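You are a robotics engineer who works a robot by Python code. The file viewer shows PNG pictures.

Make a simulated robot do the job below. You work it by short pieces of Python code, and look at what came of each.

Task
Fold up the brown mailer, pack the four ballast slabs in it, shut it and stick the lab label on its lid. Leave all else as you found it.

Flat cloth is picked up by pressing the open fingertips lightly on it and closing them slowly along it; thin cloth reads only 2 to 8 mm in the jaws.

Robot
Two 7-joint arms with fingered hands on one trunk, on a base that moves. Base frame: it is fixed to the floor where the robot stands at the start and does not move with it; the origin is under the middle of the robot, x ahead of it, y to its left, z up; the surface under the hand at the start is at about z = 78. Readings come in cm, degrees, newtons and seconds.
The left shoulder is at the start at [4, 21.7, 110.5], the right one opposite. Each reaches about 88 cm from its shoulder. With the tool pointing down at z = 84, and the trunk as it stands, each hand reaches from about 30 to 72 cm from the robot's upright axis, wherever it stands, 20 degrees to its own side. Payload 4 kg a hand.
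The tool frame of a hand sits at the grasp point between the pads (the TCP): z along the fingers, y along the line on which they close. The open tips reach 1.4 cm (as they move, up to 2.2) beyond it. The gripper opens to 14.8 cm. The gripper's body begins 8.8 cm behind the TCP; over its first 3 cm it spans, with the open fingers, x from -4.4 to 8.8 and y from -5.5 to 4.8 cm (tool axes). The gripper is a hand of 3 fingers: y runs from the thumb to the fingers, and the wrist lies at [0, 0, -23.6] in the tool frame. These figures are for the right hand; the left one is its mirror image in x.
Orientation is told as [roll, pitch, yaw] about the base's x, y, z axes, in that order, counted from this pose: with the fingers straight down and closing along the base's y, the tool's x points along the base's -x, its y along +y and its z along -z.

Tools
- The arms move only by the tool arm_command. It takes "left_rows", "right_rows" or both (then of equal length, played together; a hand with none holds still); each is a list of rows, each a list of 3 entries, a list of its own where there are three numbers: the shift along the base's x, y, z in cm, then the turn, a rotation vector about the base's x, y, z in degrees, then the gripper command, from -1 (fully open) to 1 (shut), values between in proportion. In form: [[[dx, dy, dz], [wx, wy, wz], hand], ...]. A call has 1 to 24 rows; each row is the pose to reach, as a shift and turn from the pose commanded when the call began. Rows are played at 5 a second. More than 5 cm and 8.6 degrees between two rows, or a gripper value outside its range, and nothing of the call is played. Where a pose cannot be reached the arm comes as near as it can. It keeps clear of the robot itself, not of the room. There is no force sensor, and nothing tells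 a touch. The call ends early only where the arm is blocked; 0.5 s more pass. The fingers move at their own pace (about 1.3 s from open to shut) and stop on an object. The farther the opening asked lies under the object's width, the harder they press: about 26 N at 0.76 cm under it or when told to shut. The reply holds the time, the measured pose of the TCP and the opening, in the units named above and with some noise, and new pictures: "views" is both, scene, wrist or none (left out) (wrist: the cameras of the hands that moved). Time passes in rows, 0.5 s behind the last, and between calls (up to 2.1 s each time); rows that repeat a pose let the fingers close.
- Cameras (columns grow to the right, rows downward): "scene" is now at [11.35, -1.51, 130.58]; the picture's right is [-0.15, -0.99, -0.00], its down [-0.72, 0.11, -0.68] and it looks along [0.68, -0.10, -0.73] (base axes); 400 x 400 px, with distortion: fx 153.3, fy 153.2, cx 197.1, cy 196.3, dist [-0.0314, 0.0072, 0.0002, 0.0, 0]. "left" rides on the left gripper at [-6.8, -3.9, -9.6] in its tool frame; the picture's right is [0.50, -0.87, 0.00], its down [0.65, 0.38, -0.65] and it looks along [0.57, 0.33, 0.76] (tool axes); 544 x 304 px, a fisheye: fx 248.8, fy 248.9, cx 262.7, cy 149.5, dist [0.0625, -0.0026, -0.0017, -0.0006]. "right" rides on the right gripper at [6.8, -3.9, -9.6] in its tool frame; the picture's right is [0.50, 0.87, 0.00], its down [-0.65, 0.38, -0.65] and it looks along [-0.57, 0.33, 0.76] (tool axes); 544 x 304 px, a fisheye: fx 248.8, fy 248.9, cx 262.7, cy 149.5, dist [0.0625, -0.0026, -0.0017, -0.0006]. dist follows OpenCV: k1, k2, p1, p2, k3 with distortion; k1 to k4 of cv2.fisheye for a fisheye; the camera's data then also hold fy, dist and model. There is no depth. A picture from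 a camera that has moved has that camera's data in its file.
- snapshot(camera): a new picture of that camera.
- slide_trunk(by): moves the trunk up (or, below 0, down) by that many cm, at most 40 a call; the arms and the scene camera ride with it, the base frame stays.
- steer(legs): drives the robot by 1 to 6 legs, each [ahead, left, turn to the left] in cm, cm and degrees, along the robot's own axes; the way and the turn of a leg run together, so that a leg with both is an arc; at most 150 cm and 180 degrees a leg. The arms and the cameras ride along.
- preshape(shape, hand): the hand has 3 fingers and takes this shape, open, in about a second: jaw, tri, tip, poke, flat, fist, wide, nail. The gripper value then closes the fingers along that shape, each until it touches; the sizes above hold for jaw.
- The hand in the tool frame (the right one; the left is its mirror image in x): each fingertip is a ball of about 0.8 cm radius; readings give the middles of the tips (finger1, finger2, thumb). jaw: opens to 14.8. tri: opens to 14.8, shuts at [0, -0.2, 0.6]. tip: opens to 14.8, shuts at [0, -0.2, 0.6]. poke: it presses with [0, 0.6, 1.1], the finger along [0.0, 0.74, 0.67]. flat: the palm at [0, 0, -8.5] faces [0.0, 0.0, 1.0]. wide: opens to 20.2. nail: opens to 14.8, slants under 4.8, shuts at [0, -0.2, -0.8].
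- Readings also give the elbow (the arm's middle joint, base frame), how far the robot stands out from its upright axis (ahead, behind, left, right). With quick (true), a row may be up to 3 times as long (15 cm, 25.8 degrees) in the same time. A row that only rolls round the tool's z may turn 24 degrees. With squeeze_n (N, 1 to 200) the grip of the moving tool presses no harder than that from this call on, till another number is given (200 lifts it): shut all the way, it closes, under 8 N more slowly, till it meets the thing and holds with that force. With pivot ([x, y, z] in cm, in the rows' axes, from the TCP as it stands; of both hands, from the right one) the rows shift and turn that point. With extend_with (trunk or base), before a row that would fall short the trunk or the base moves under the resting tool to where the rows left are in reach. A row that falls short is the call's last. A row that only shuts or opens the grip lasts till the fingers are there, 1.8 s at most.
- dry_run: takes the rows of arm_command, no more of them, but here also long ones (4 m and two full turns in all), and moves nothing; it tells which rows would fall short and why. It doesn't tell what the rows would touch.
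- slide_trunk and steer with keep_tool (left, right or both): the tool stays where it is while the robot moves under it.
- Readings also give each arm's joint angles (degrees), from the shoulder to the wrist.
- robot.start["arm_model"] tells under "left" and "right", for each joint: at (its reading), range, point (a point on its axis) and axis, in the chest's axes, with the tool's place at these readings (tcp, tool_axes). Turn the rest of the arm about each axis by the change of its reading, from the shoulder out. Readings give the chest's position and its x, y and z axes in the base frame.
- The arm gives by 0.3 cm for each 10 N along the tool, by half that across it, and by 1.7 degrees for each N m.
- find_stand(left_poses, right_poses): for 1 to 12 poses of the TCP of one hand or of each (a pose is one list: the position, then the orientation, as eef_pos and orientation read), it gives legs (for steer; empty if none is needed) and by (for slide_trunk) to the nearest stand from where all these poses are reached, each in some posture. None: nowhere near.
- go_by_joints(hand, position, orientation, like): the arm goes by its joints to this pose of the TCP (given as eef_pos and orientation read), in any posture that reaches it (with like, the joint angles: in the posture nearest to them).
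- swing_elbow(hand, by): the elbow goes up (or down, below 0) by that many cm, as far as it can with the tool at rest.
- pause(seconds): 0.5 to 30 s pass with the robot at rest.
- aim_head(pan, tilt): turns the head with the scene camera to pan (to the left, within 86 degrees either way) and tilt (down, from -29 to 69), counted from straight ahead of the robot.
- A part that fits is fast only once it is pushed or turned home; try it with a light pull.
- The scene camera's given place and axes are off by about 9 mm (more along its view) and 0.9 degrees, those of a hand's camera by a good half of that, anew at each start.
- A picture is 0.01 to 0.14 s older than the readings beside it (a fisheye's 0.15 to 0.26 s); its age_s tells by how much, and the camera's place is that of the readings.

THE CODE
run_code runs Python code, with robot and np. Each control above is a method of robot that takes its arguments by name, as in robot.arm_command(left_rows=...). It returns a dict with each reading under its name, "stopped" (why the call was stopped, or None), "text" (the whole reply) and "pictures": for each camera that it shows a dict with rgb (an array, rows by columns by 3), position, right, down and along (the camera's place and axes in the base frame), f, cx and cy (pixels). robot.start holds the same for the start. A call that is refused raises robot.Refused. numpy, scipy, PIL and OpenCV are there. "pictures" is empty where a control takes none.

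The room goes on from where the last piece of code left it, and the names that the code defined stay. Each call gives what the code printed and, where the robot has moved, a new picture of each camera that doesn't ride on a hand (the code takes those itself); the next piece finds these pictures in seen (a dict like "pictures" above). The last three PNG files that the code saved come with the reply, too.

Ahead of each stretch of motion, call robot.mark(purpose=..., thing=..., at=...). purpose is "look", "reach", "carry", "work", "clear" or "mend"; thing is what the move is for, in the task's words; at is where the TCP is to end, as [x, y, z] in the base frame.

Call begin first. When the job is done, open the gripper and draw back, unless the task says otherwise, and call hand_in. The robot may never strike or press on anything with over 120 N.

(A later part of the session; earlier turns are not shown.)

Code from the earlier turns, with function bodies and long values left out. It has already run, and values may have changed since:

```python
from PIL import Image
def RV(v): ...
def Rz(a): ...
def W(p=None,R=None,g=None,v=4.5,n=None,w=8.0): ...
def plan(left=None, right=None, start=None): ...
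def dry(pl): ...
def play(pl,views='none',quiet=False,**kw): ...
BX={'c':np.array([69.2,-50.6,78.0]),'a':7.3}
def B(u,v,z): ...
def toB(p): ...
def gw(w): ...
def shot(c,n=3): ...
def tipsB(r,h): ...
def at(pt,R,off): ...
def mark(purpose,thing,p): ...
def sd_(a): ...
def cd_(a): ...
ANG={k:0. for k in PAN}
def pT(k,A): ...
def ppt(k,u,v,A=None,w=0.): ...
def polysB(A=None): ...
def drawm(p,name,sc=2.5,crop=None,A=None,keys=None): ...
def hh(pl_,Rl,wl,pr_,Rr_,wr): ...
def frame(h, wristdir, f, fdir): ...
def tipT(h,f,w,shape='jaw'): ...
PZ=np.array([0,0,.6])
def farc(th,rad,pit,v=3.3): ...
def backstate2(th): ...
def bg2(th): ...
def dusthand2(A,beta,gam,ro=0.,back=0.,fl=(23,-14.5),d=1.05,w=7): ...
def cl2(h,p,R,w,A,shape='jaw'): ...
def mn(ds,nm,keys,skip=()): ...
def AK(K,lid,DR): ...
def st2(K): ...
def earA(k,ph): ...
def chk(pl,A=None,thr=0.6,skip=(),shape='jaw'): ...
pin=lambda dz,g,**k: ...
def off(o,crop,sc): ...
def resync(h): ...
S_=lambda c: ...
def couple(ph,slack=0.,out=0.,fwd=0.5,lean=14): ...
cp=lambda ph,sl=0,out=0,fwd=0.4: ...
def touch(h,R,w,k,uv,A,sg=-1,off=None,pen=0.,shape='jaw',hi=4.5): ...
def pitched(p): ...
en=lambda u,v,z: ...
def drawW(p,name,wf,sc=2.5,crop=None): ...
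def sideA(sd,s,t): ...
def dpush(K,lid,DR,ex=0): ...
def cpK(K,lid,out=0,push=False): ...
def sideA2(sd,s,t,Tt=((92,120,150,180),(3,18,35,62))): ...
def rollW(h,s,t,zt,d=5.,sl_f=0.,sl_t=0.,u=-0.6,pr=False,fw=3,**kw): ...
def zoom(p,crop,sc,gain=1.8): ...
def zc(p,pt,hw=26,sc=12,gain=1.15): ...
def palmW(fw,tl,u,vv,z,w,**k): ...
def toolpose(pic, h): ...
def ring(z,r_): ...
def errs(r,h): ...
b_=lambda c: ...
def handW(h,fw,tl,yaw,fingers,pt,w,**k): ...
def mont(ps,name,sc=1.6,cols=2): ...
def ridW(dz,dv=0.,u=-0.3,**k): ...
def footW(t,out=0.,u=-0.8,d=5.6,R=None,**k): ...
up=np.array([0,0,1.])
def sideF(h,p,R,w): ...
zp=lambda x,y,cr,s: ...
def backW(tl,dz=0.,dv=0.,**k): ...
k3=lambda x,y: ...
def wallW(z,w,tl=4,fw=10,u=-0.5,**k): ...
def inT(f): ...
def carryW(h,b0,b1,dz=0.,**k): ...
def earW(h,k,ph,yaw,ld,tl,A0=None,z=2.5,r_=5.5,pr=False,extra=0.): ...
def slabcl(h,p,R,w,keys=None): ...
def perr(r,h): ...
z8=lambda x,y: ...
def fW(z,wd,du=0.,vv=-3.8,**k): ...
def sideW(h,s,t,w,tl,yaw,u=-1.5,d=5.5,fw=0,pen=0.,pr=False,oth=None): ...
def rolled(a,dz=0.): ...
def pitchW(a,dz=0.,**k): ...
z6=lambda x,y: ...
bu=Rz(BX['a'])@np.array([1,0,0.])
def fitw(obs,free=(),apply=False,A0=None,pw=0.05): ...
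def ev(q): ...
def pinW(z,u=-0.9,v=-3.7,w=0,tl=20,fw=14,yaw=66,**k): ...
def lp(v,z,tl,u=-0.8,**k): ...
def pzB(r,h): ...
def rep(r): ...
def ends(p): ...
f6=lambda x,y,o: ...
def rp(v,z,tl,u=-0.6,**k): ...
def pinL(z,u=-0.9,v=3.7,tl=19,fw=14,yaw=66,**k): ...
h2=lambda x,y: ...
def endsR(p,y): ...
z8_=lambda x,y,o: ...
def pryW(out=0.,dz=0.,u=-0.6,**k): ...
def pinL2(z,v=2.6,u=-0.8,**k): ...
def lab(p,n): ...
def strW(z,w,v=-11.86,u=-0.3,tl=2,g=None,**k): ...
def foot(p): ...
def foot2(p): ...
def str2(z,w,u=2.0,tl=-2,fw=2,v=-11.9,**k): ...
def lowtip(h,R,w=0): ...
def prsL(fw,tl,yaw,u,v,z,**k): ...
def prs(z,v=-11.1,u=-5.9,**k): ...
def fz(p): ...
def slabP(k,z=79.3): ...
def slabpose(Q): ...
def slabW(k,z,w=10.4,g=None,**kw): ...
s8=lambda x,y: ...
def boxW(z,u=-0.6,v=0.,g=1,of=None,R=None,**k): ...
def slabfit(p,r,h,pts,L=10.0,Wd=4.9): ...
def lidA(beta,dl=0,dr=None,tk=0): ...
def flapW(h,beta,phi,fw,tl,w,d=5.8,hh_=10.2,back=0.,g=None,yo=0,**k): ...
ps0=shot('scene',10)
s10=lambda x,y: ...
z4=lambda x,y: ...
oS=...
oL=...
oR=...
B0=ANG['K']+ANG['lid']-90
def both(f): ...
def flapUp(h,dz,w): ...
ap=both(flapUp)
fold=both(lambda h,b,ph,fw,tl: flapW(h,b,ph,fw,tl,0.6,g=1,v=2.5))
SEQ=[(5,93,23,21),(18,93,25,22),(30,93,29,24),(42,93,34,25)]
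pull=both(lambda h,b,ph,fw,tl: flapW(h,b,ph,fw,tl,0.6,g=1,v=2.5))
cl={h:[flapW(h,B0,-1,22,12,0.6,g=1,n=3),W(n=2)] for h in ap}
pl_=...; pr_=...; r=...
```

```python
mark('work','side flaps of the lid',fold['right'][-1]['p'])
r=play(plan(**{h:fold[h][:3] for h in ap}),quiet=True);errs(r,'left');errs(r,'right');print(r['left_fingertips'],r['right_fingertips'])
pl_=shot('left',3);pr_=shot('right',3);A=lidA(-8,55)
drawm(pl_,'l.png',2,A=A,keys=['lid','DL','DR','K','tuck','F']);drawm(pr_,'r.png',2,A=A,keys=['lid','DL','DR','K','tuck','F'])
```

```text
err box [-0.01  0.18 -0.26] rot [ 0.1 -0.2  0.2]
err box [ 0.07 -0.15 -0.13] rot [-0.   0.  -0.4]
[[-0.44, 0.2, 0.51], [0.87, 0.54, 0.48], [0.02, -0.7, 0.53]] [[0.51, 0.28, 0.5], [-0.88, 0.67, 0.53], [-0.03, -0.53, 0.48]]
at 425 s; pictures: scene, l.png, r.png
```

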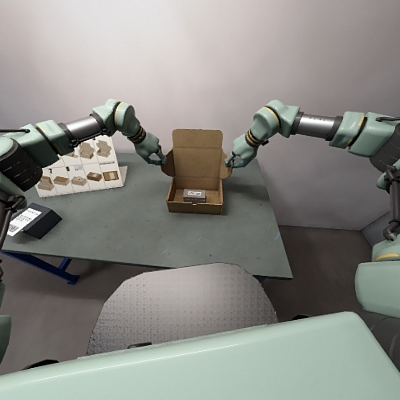

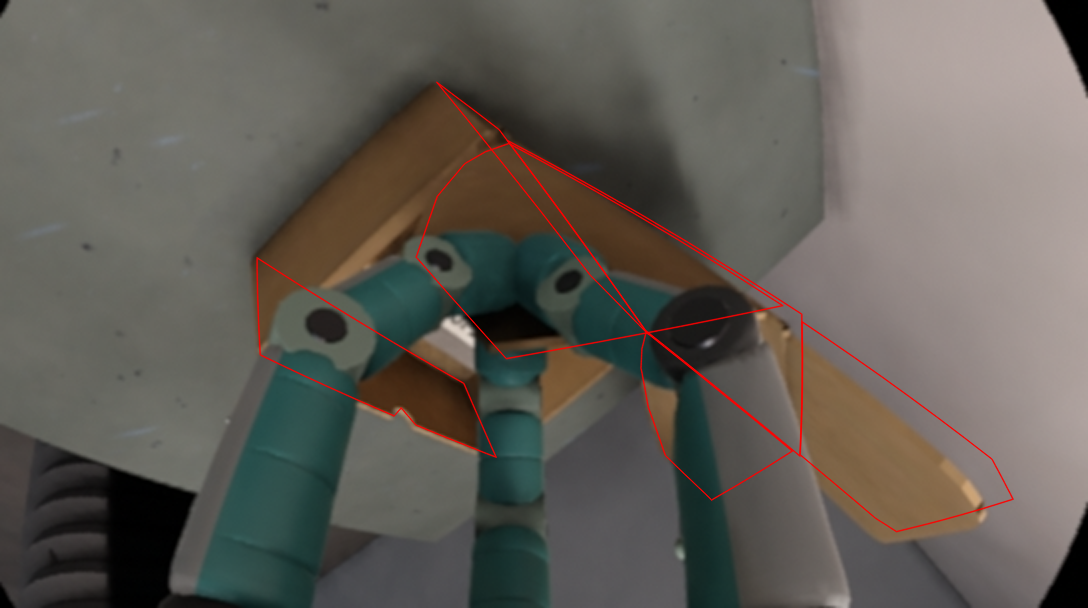

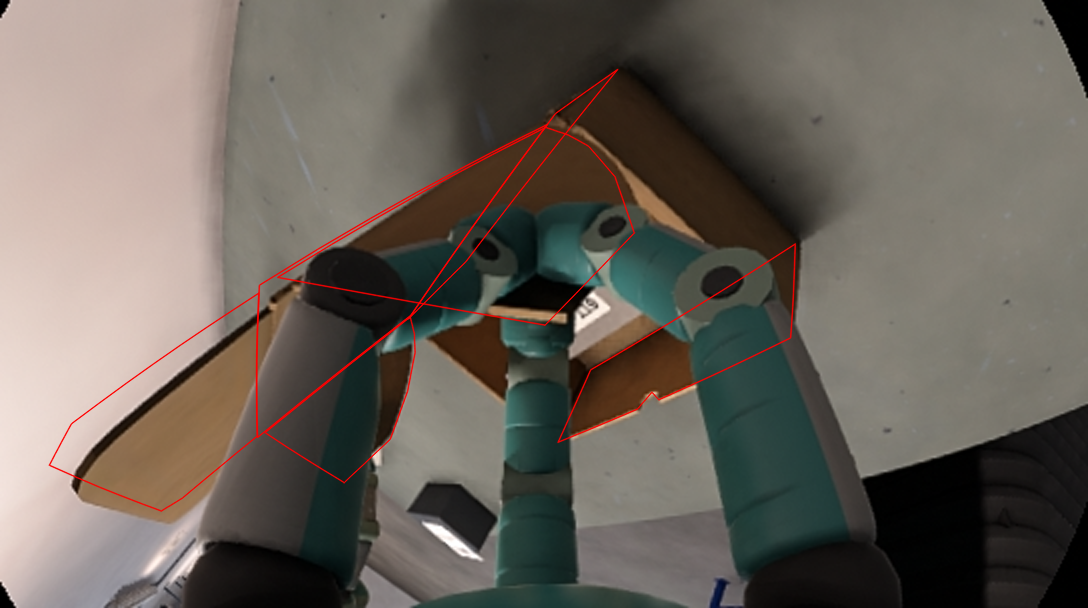

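```python
r=play(plan(**{h:fold[h][3:]+[W(n=1)] for h in ap}),quiet=True);errs(r,'left');errs(r,'right');print(r['left_fingertips'],r['right_fingertips'])
pl_=shot('left',4);pr_=shot('right',4);ps=shot('scene',8);A=lidA(-6,92)
drawm(pl_,'l.png',2,A=A,keys=['lid','DL','DR','tuck','F']);drawm(pr_,'r.png',2,A=A,keys=['lid','DL','DR','tuck','F'])
Image.fromarray(zoom(ps,(150,120,250,220),10,1.3)).save('s.png')
```

```text
err box [ 0.19  0.09 -0.2 ] rot [ 0.4 -0.2  0.2]
err box [-0.06 -0.16 -0.07] rot [-0.4  0.  -0.5]
[[-0.58, 0.17, 0.48], [1.01, 0.64, 0.7], [0.02, -0.7, 0.53]] [[0.51, 0.28, 0.5], [-1.0, 0.87, 0.78], [-0.03, -0.53, 0.48]]
at 427 s; pictures: scene, l.png, r.png, s.png
```

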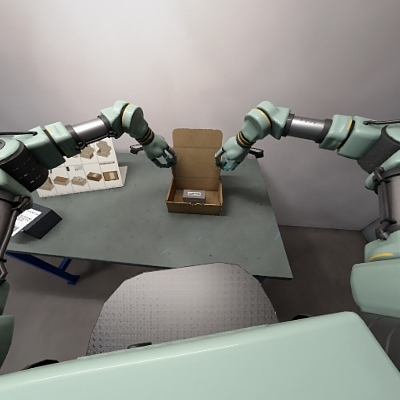

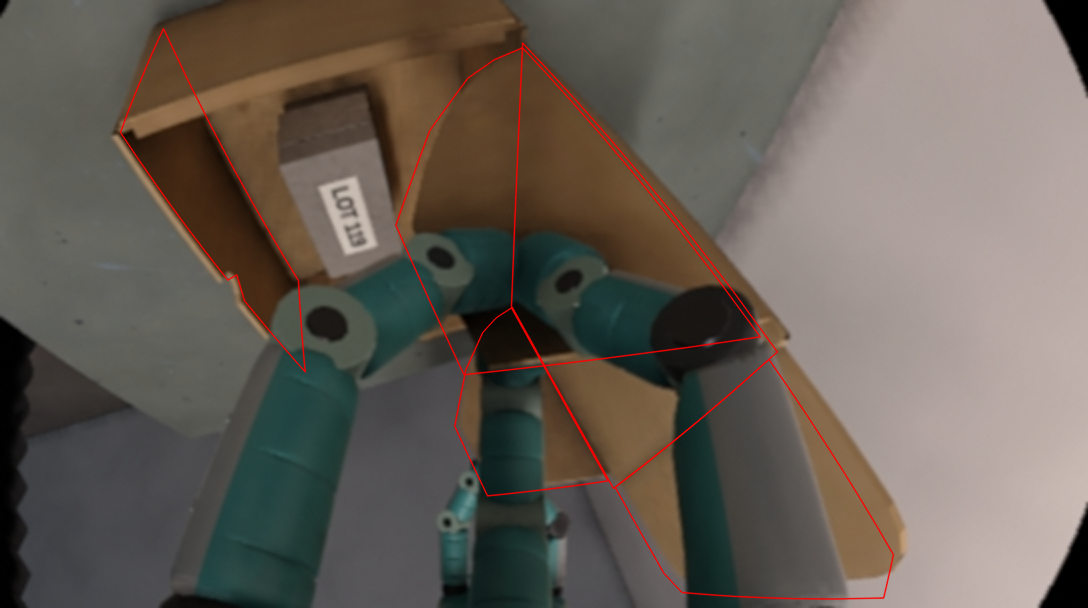

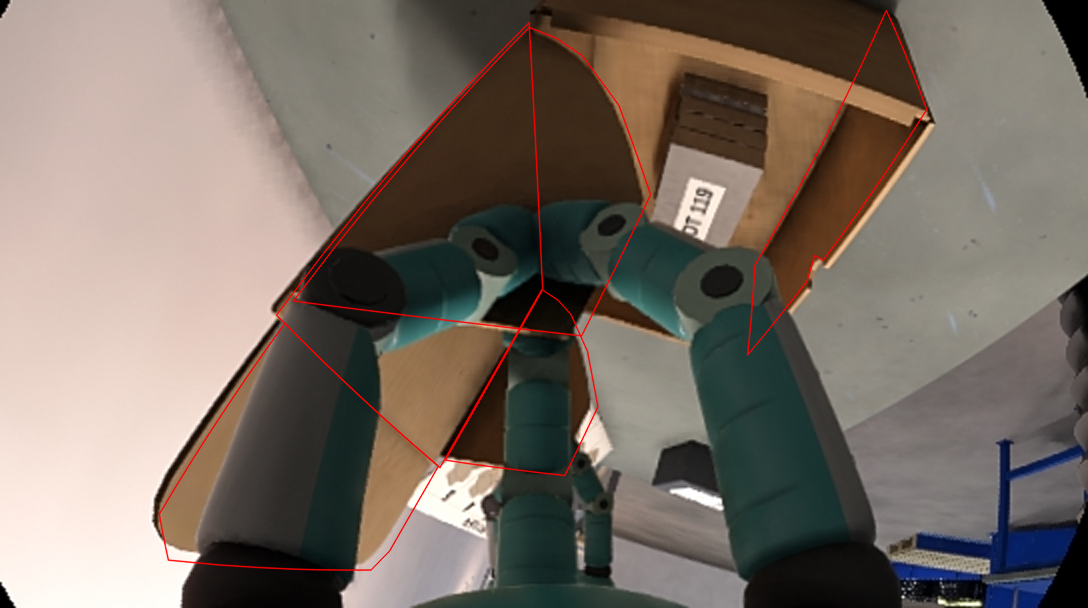

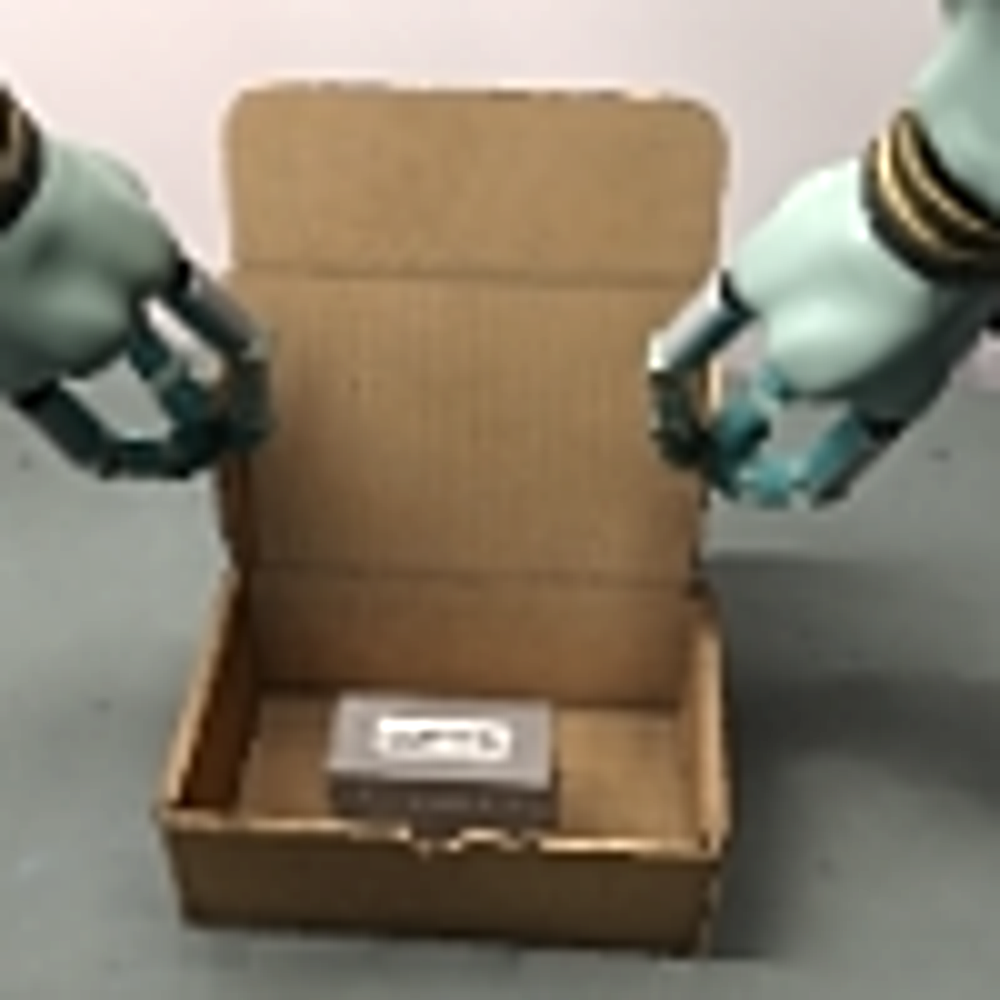

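```python
oL=[('DL',22.9,18.2,-.125,h2(413,221)),('DL',28,18.2,-.125,h2(481,369)),('lid',31.2,10.8,-.125,h2(789,337)),('F',-15.97,11.55,0,h2(116,135)),('SL',-7.8,11.75,-.125,h2(160,27)),('SL',7.8,20.1,0,h2(521,23))]
oR=[('DR',22.9,-18.2,-.125,h2(644,200)),('DR',28,-18.2,-.125,h2(575,336)),('lid',31.2,-10.8,-.125,h2(272,310)),('F',-15.97,-11.55,0,h2(932,123)),('K',16.1,-11.55,0,h2(532,12))]
b0=dict(c=BX['c'].copy(),a=BX['a'])
A1=fitw([(pl_,oL),(pr_,oR)],['F','lid','DL','DR'],A0=lidA(-7,91),apply=False)
for h in ('left','right'): print(h,tipsB(r,h))
```

```text
pose [ 67.4  -58.41] -6.83 {'F': 84.1, 'lid': -5.9, 'DL': 92.8, 'DR': 92.4} dz [-0.1  -0.01] res [-3.9  0.2 -0.3  0.2  0.7  1.2 -0.4 -3.8 -0.  -4.3  0.7 -3.1  2.  -0.5 -0.7  1.7 -1.4 -0.2  0.3 -2.9 -0.  -2. ]
left [[ 3.3  11.16 19.14]
 [ 3.61  9.59 19.61]
 [ 4.29 11.11 19.5 ]]
right [[  2.99 -11.11  19.27]
 [  3.2   -9.52  19.63]
 [  3.89 -11.1   19.65]]
at 427 s; pictures: none, as the robot has not moved
```

```python
mark('work','lid of the mailer',pull['right'][-1]['p'])
r=play(plan(**{h:pull[h][:2] for h in ap}),quiet=True);errs(r,'left');errs(r,'right')
pl0_=shot('left');pr0_=shot('right')
if not r['stopped'] and max(perr(r,'left'),perr(r,'right'))<0.55:
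    r=play(plan(**{h:pull[h][2:]+[W(n=1)] for h in ap}),quiet=True);errs(r,'left');errs(r,'right')
print(r['left_fingertips'],r['right_fingertips'])
pl_=shot('left',4);pr_=shot('right',4);ps=shot('scene',8);A=lidA(42,93)
drawm(pl_,'l.png',2,A=A,keys=['lid','DL','DR','tuck','F']);drawm(pr_,'r.png',2,A=A,keys=['lid','DL','DR','tuck','F'])
mont([pl0_,pr0_],'m.png',1.2,2)
```

```text
err box [-0.18  0.21  0.19] rot [ 0.2 -0.6  0.3]
err box [-0.   -0.18  0.34] rot [-0.1 -0.4 -0.9]
err box [-0.28  0.25 -0.08] rot [ 0.3 -0.5  0.4]
err box [ 0.11 -0.12  0.3 ] rot [-0.2 -0.3 -0.7]
[[-0.55, 0.2, 0.51], [0.92, 0.89, 0.59], [-0.02, -0.75, 0.56]] [[0.51, 0.28, 0.5], [-1.03, 1.03, 0.71], [-0.02, -0.52, 0.53]]
at 429 s; pictures: scene, l.png, r.png, m.png
```

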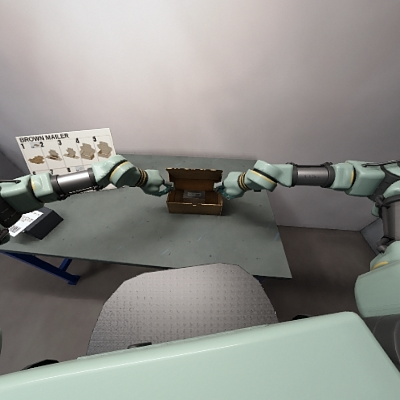

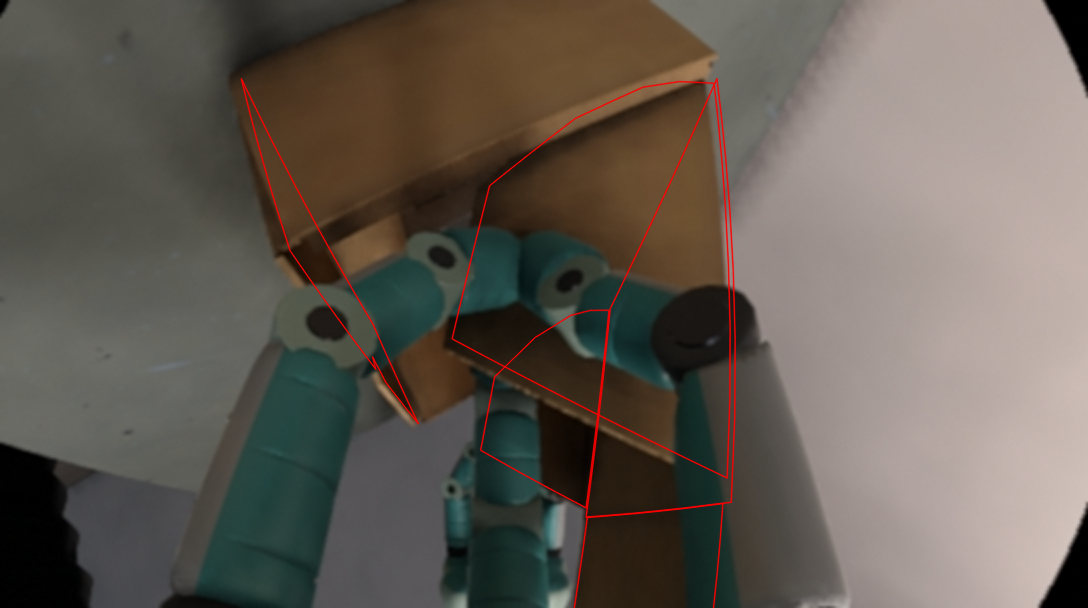

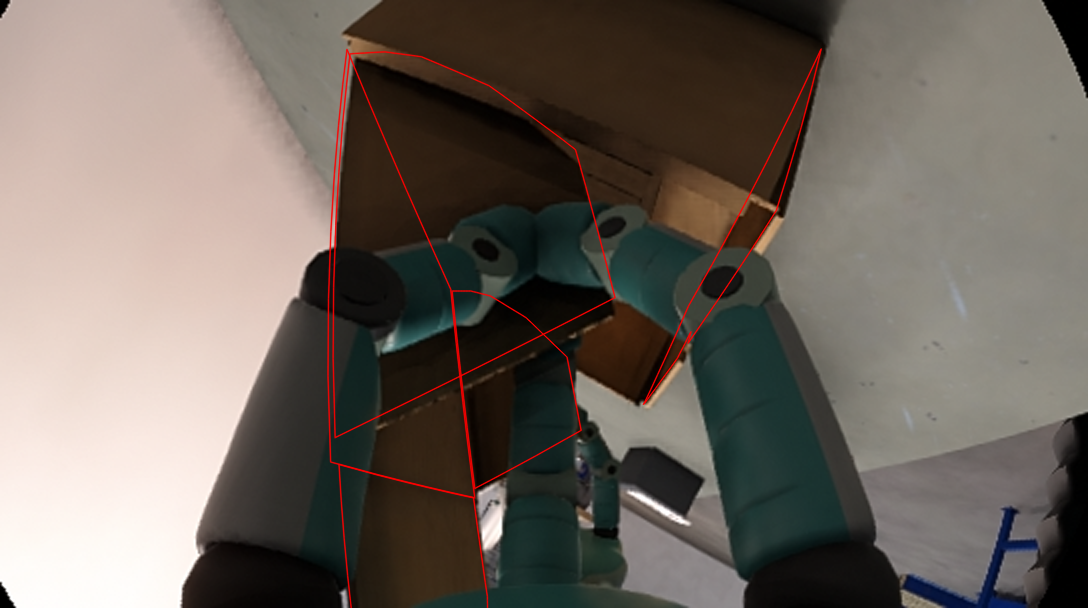

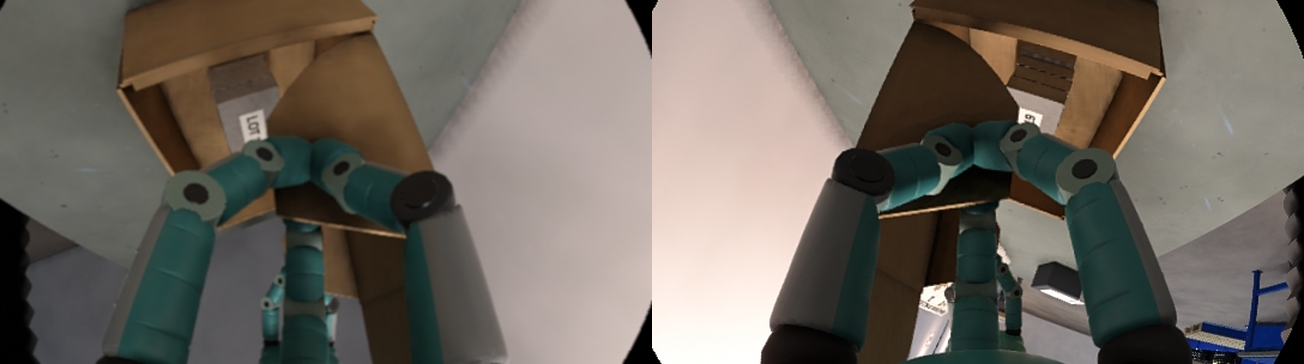

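```python
def tuckW(h,beta,th,lam,w,v=3.0,d=6.1,tl=6,back=0.,g=None,**k):
    m=1 if h=='right' else -1;A=lidA(beta,90,tk=th)
    pt=ppt('tuck',31.2+d,v,A);Rf=pT('tuck',A)[0];n=Rf@np.array([0,0,1.]);e=Rf@np.array([1,0,0.])
    wd=RV([0,-lam,0])@RV([m*tl,0,0])@np.array([0,0,1.]);R=frame(h,wd,'f2',RV([0,-lam,0])@np.array([-1.,0,0]))
    of=(tipT(h,'f2',w)+(tipT(h,'f1',w)+tipT(h,'th',w))/2)/2
    return W(at(pt+e*back,R,of),R,gw(w) if g is None else g,**k)
def pushT(h,beta,th,lam,d,v=3.0,tl=6,pen=0.,**k):
    m=1 if h=='right' else -1;A=lidA(beta,90,tk=th)
    wd=RV([0,-lam,0])@RV([m*tl,0,0])@np.array([0,0,1.]);R=frame(h,wd,'f2',RV([0,-lam,0])@np.array([-1.,0,0]))
    p,nm,dd=touch(h,R,0,'tuck',(31.2+d,v),A,pen=pen,hi=2.5);return W(p,R,1,**k)
def lidW(h,beta,hh_=13.6,v=-7.0,fw=5,tl=20,yaw=60,pen=0.,**k):
    A=lidA(beta,90,tk=90);R=handW(h,fw,tl,yaw,None,(0,0,0),0)['R'];p,nm,dd=touch(h,R,0,'lid',(16.1+hh_,v),A,pen=pen,hi=2.5);return W(p,R,1,**k)
def offW(h,dh,dd,dv,w):
    m=1 if h=='right' else -1;x=flapW(h,42,93,34,25,w)
    x['p']=x['p']+Rz(BX['a'])@(dh*np.array([-sd_(42),0,cd_(42)])+dd*np.array([-cd_(42),0,-sd_(42)])+np.array([0,-m*dv,0]));return x
LW=[offW('left',0,0,0,4),offW('left',4,1.2,0.3,4),offW('left',6,2,5,4),tuckW('left',30,0,30,4.5,v=12,back=7),tuckW('left',30,0,30,4.5,back=4.5),tuckW('left',30,0,30,4.5)]
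LW+=[tuckW('left',30,th,lam,0.6) for th,lam in ((20,38),(40,46),(60,53))]+[pushT('left',b,th,lam,d) for b,th,lam,d in ((32,60,52,5.6),(40,80,52,5.4),(52,96,52,5),(62,101,52,4.4),(70,98,52,3))]
d=dry(plan(left=LW))
RW=[offW('right',0,0,0,4),offW('right',4,1.2,0.3,4),offW('right',6,2,6,4),lidW('right',20,v=-14),lidW('right',30),lidW('right',50),lidW('right',70),lidW('right',92)]
d=dry(plan(right=RW))
for (b,th,lam,d_) in ((32,60,52,5.6),(40,80,52,5.4),(52,96,52,5),(62,101,52,4.4),(70,98,52,3)):
    x=pushT('left',b,th,lam,d_);y=lidW('right',b);A=lidA(b,90,tk=th);ds,nn=cl2('left',x['p'],x['R'],0,A)
    print(b,th,np.round(toB(x['p']+x['R']@PZ),1),np.round(toB(y['p']+y['R']@PZ),1),hh(x['p'],x['R'],0,y['p'],y['R'],0),mn(ds,nn,['F']),mn(ds,nn,['tuck']),'tip',np.round(ppt('tuck',38.9,0,A,-.125),2))
```

```text
29 rows; left hand would fall short: row 22, 23, 24 (row 22: joint 5 at its end (1 is at the shoulder); short by 4.7 cm and 0.0 degrees; another posture of the arm reaches the last pose; with extend_with the robot looks for a place from which the rows are in reach)
left fingertips at the last pose, as now bent (base frame): [[60.0, -54.3, 89.5], [59.1, -54.2, 88.1], [59.8, -55.3, 89.4]]
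16 rows; every row is in reach
right fingertips at the last pose, as now bent (base frame): [[60.4, -65.3, 87.3], [60.7, -63.6, 87.7], [61.4, -65.3, 87.4]]
32 60 [-5.7  3.  23. ] [ 2.6 -7.  21.4] (8.7, 'thL1', 'f2L2') (12.5, 'F:f2L1') (0.0, 'tuck:f2L1') tip [-7.78  0.   21.36]
40 80 [-7.1  3.  18.6] [ 0.6 -7.  20.3] (8.8, 'thL1', 'f2L1') (8.3, 'F:f2L1') (0.0, 'tuck:f2tip') tip [-8.52  0.   16.52]
52 96 [-7.5  3.  14.3] [-1.8 -7.  18.3] (7.8, 'thL2', 'f2L1') (4.1, 'F:f2L1') (0.0, 'tuck:f1tip') tip [-8.17  0.   11.53]
62 101 [-7.8  3.  11.9] [-3.4 -7.  16.3] (7.0, 'thL2', 'f2L1') (1.8, 'F:f2tip') (0.0, 'tuck:f1tip') tip [-7.78  0.    8.46]
70 98 [-8.   3.  11.2] [-4.4 -7.  14.6] (6.2, 'thL2', 'f2L1') (1.1, 'F:f2tip') (0.0, 'tuck:f1tip') tip [-7.99  0.    6.36]
at 429 s; pictures: scene
```

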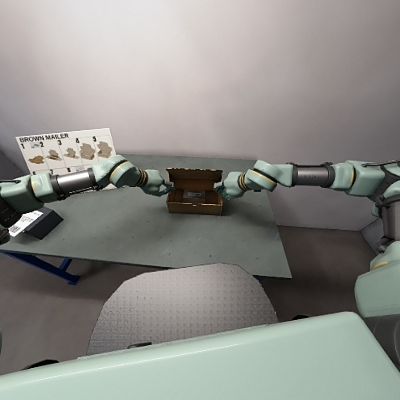

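```python
PU=((32,60,50,5.6),(40,80,46,5.4),(52,96,40,5),(62,101,35,4.4),(70,98,33,3))
d=dry(plan(left=LW[:9]+[pushT('left',b,th,lam,d_,tl=10) for b,th,lam,d_ in PU]))
LW=[offW('left',0,0,0,4),W(n=1),offW('left',4,1.2,0.3,4),offW('left',6,2,5,4.5),tuckW('left',30,0,30,4.5,v=13,back=8)]
RW=[offW('right',0,0,0,4),W(n=1),offW('right',4,1.2,0.3,4),offW('right',6,2,5,4.5),W(B(-1,-20,25),lidW('right',30)['R'],gw(2))]
pl=plan(left=LW,right=RW)
for b in (43,25): chk(pl,A=lidA(b,91),thr=0.5,skip=('DL','DR'));print('-')
d2=dry(pl)
if 'every row' in d['text'] and 'every row' in d2['text']:
    mark('clear','side flaps of the lid',LW[3]['p'])
    r=play(plan(left=LW[:4],right=RW[:4]),quiet=True)
    mark('reach','tuck flap of the lid',LW[4]['p'])
    r=play(plan(left=LW[4:]+[W(n=1)],right=RW[4:]+[W(n=1)]))
    pl_=shot('left',4);pr_=shot('right',4);ps=shot('scene',8);A=lidA(30,91)
    drawm(pl_,'l.png',2,A=A,keys=['lid','DL','DR','tuck','F']);drawm(pr_,'r.png',2,A=A,keys=['lid','DL','DR','tuck','F']);drawm(ps,'s.png',8,crop=(150,125,250,225),A=A,keys=['lid','DL','DR','tuck','F'])
```

```text
29 rows; every row is in reach
left fingertips at the last pose, as now bent (base frame): [[60.0, -54.3, 89.4], [58.7, -54.2, 88.4], [59.8, -55.2, 89.4]]
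-
-
17 rows; every row is in reach
left fingertips at the last pose, as now bent (base frame): [[63.2, -44.6, 112.6], [61.8, -44.5, 111.7], [63.0, -45.5, 112.6]]
right fingertips at the last pose, as now bent (base frame): [[63.8, -78.5, 102.4], [64.1, -76.9, 102.8], [64.8, -78.5, 102.5]]
t 434.6 stopped None
  left [ 62.84 -44.96 112.87] [-21.0, -22.6, 26.3] w 4.5 err [ 0.32 -0.09 -0.01] 0.3 ('J', [124.6, 27.6, -104.1, 99.1, -104.4, 79.0, -23.8], 'elb', [35.06, -17.76, 132.78])
  right [ 64.35 -78.51 103.03] [5.6, -19.9, 53.9] w 1.98 err [ 0.09 -0.19  0.03] 0.2 ('J', [111.0, 52.4, -101.8, 90.0, -95.0, 91.2, 49.9], 'elb', [38.46, -102.66, 122.25])
at 435 s; pictures: scene, l.png, r.png, s.png
```

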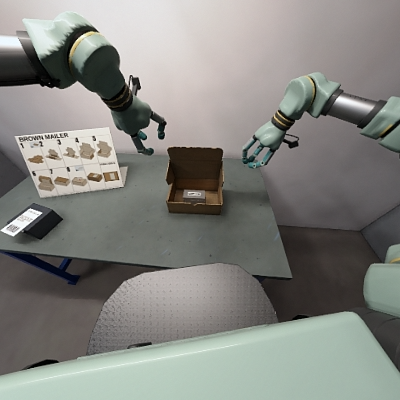

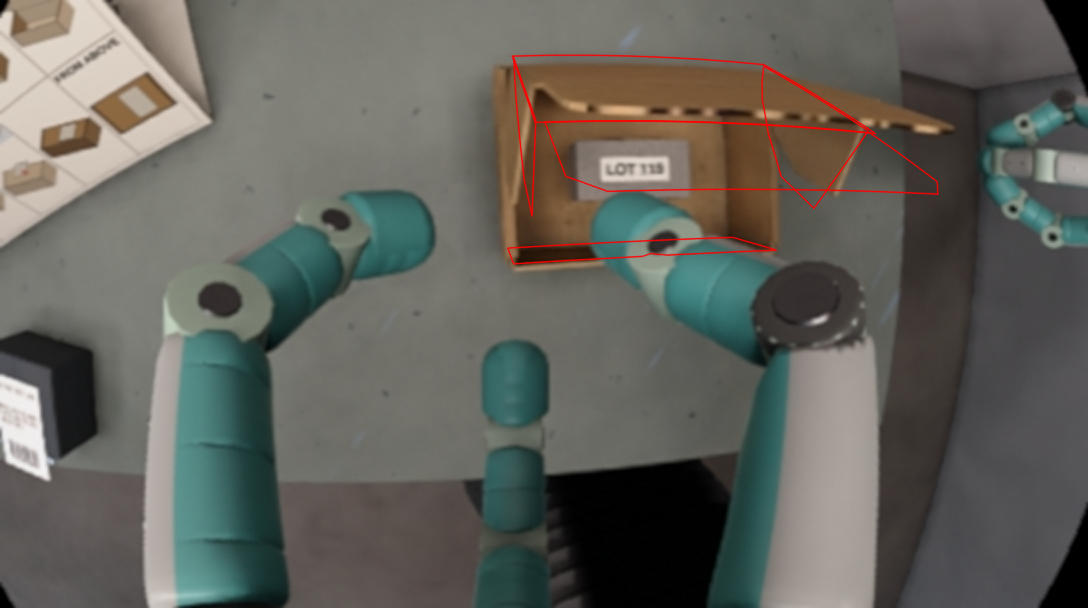

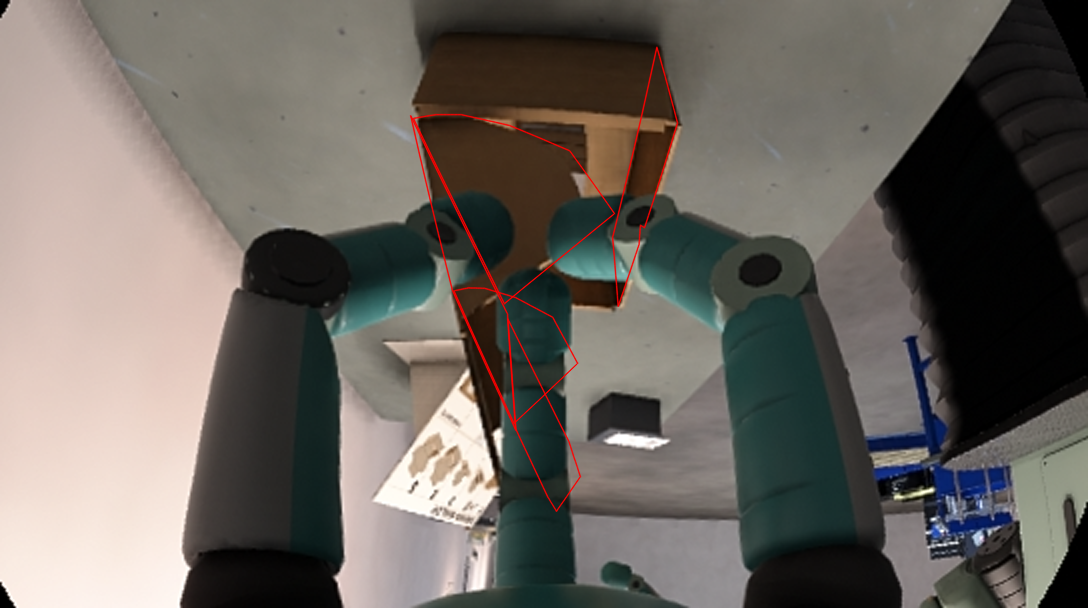

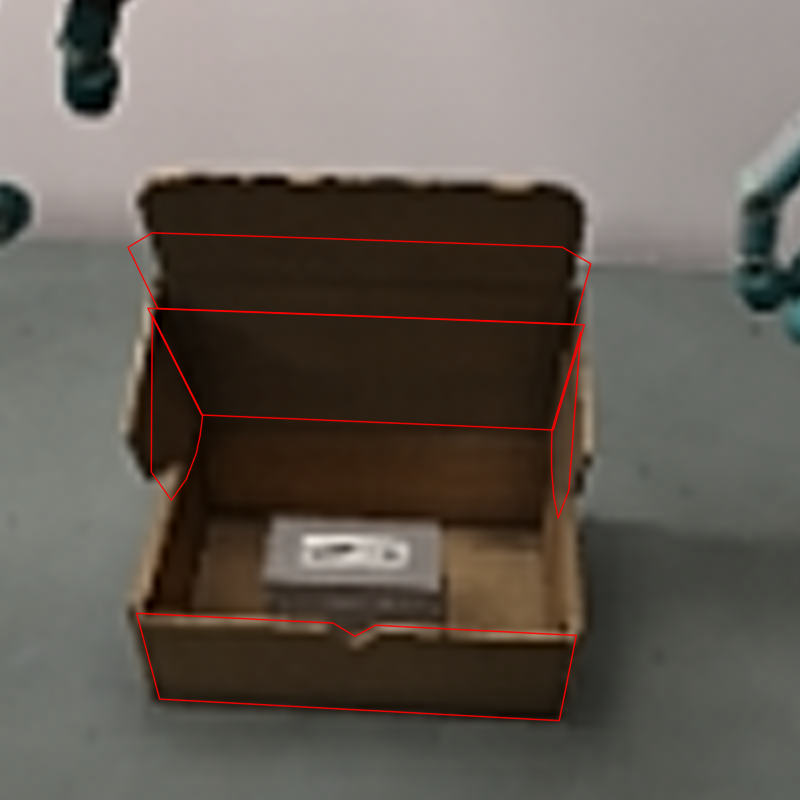

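```python
pl_=shot('left',10);pr_=shot('right',10)
Image.fromarray(zoom(pr_,(195,35,345,115),8,2.6)).save('z.png')
Image.fromarray(zoom(pl_,(235,20,485,145),5,1.6)).save('z2.png')
```

```text
at 435 s; pictures: z.png, z2.png
```

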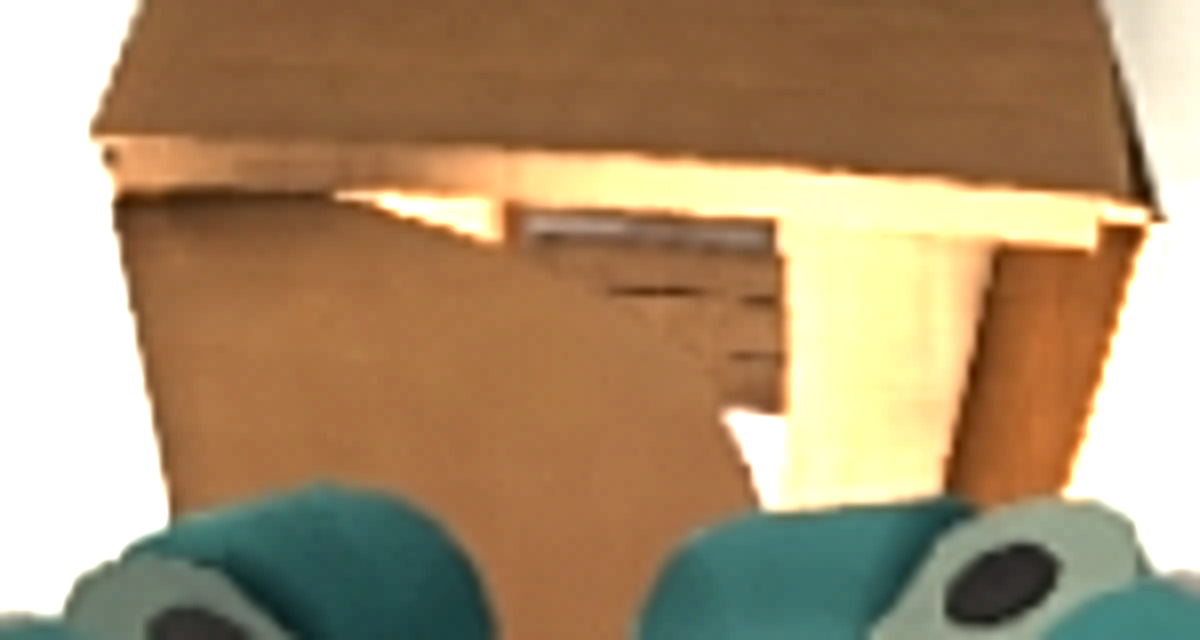

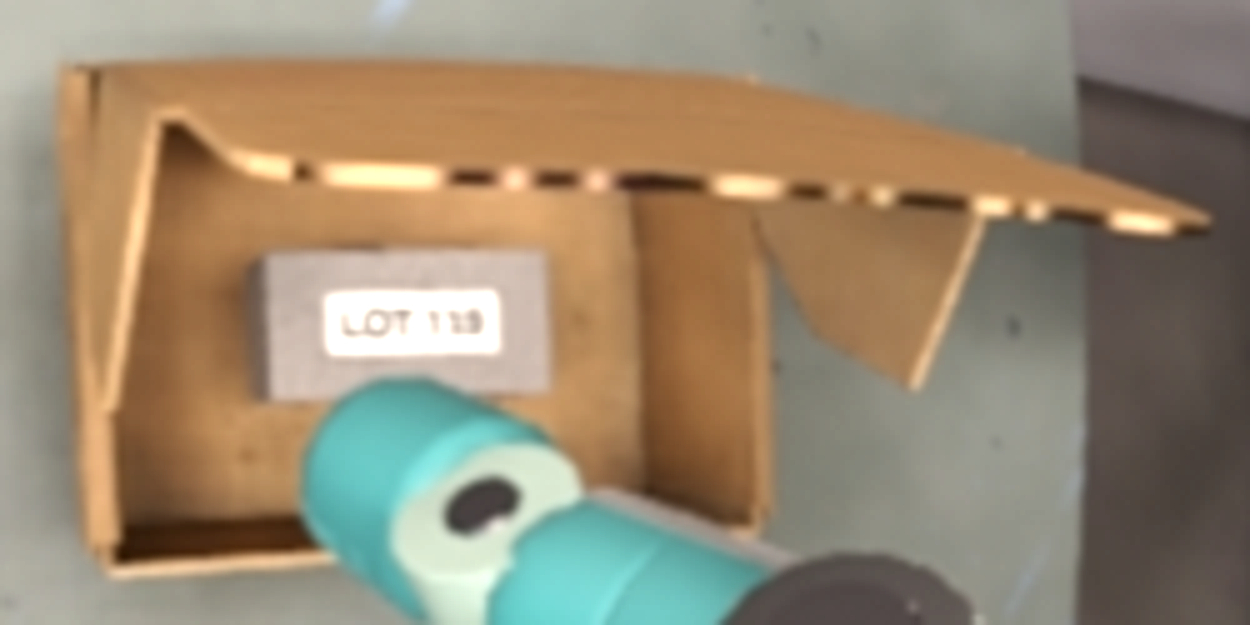

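```python
import inspect
print(BX,ANG)
ps=shot('scene',3); pl_=shot('left',3); pr_=shot('right',3)
```

```text
{'c': array([ 67.4 , -58.54,  78.  ]), 'a': np.float64(-6.160076842688741)} {'base': 0.0, 'F': np.float64(85.87928257531833), 'K': np.float64(88.49834766310705), 'lid': np.float64(-4.224756599128832), 'tuck': np.float64(0.031129462789318472), 'FEL': 90, 'KEL': 90, 'DL': np.float64(-0.9625479260966834), 'SL': 89, 'TL': 68, 'IL': 112, 'FER': 90, 'KER': 90, 'DR': np.float64(-1.9679421441412974), 'SR': 89, 'TR': 70, 'IR': 110}
at 435 s; pictures: none, as the robot has not moved
```

```python
A=lidA(20,79,79,0)
drawm(ps,'s.png',6,(130,110,290,250),A,keys=['lid','tuck','DL','DR','F','TL','TR'])
drawm(pl_,'l.png',2.5,None,A,keys=['lid','tuck','DL','DR','F','TL','TR'])
drawm(pr_,'r.png',2.5,None,A,keys=['lid','tuck','DL','DR','F','TL','TR'])
print(polysB(A).keys())
for k in ['lid','tuck','DL','DR']: print(k,np.round(polysB(A)[k],1).tolist())
```

```text
dict_keys(['base', 'F', 'K', 'lid', 'tuck', 'FEL', 'KEL', 'DL', 'SL', 'TL', 'IL', 'FER', 'KER', 'DR', 'SR', 'TR', 'IR'])
lid [[7.9, -10.8, 8.7], [2.8, -10.8, 22.9], [2.8, 10.8, 22.9], [7.9, 10.8, 8.7]]
tuck [[2.8, -10.3, 22.9], [0.6, -10.3, 28.8], [0.1, -8.9, 30.1], [0.1, 8.9, 30.1], [0.6, 10.3, 28.8], [2.8, 10.3, 22.9]]
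DL [[7.8, 10.7, 8.9], [6.4, 11.0, 8.7], [4.8, 11.3, 8.9], [2.0, 11.7, 10.1], [-1.3, 12.1, 12.6], [-3.1, 12.1, 17.4], [2.9, 10.7, 22.3]]
DR [[7.8, -10.7, 8.9], [6.4, -11.0, 8.7], [4.8, -11.3, 8.9], [2.0, -11.7, 10.1], [-1.3, -12.1, 12.6], [-3.1, -12.1, 17.4], [2.9, -10.7, 22.3]]
at 435 s; pictures: s.png, l.png, r.png
```

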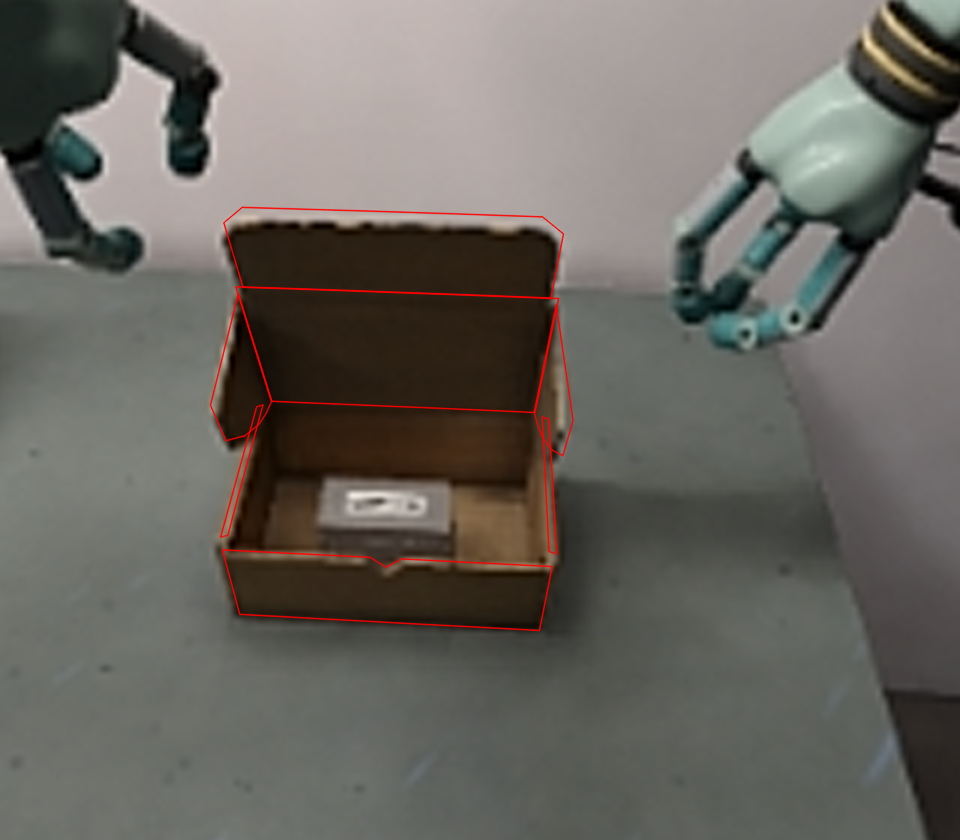

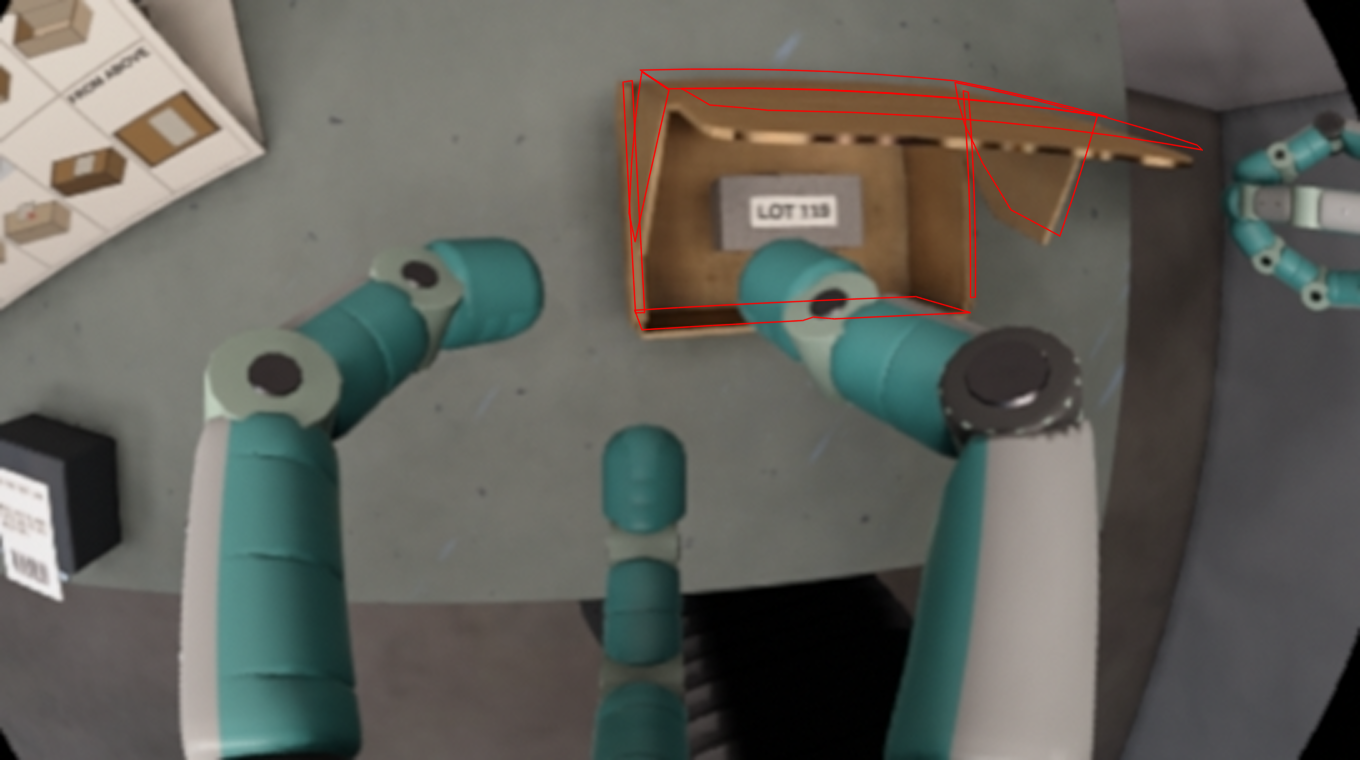

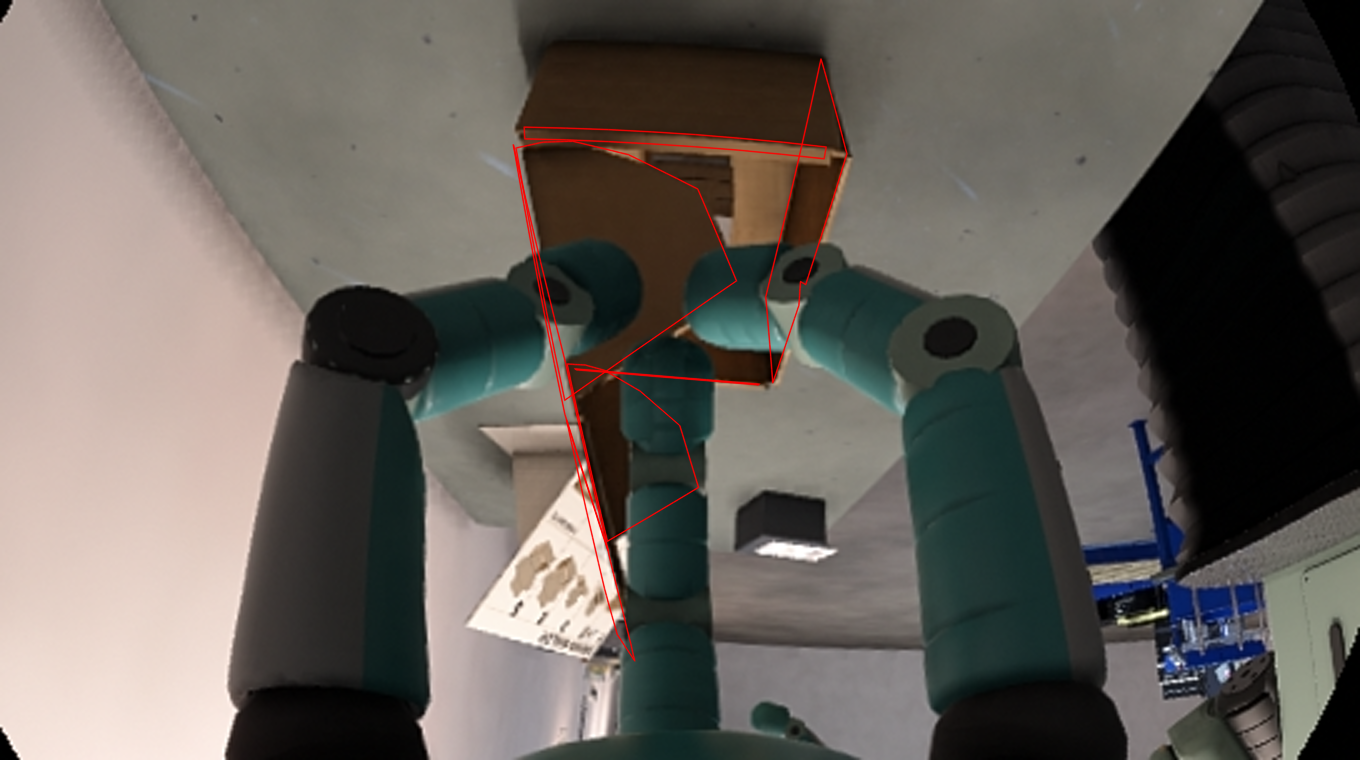

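```python
Image.fromarray(zoom(pl_,(240,20,490,145),5,1.5)).save('l.png')
Image.fromarray(zoom(pr_,(195,10,350,170),7,2.0)).save('r.png')
Image.fromarray(zoom(ps,(160,135,235,220),13,2.2)).save('s.png')
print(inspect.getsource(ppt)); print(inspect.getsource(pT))
try: print(PANELS)
except Exception as e: print(e)
```

```text
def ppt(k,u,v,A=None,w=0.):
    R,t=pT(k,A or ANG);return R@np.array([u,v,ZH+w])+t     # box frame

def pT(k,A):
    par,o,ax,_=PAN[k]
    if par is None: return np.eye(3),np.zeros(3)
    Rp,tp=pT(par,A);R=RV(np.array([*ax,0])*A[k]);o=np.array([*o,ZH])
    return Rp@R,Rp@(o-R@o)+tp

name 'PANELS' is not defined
at 435 s; pictures: l.png, r.png, s.png
```

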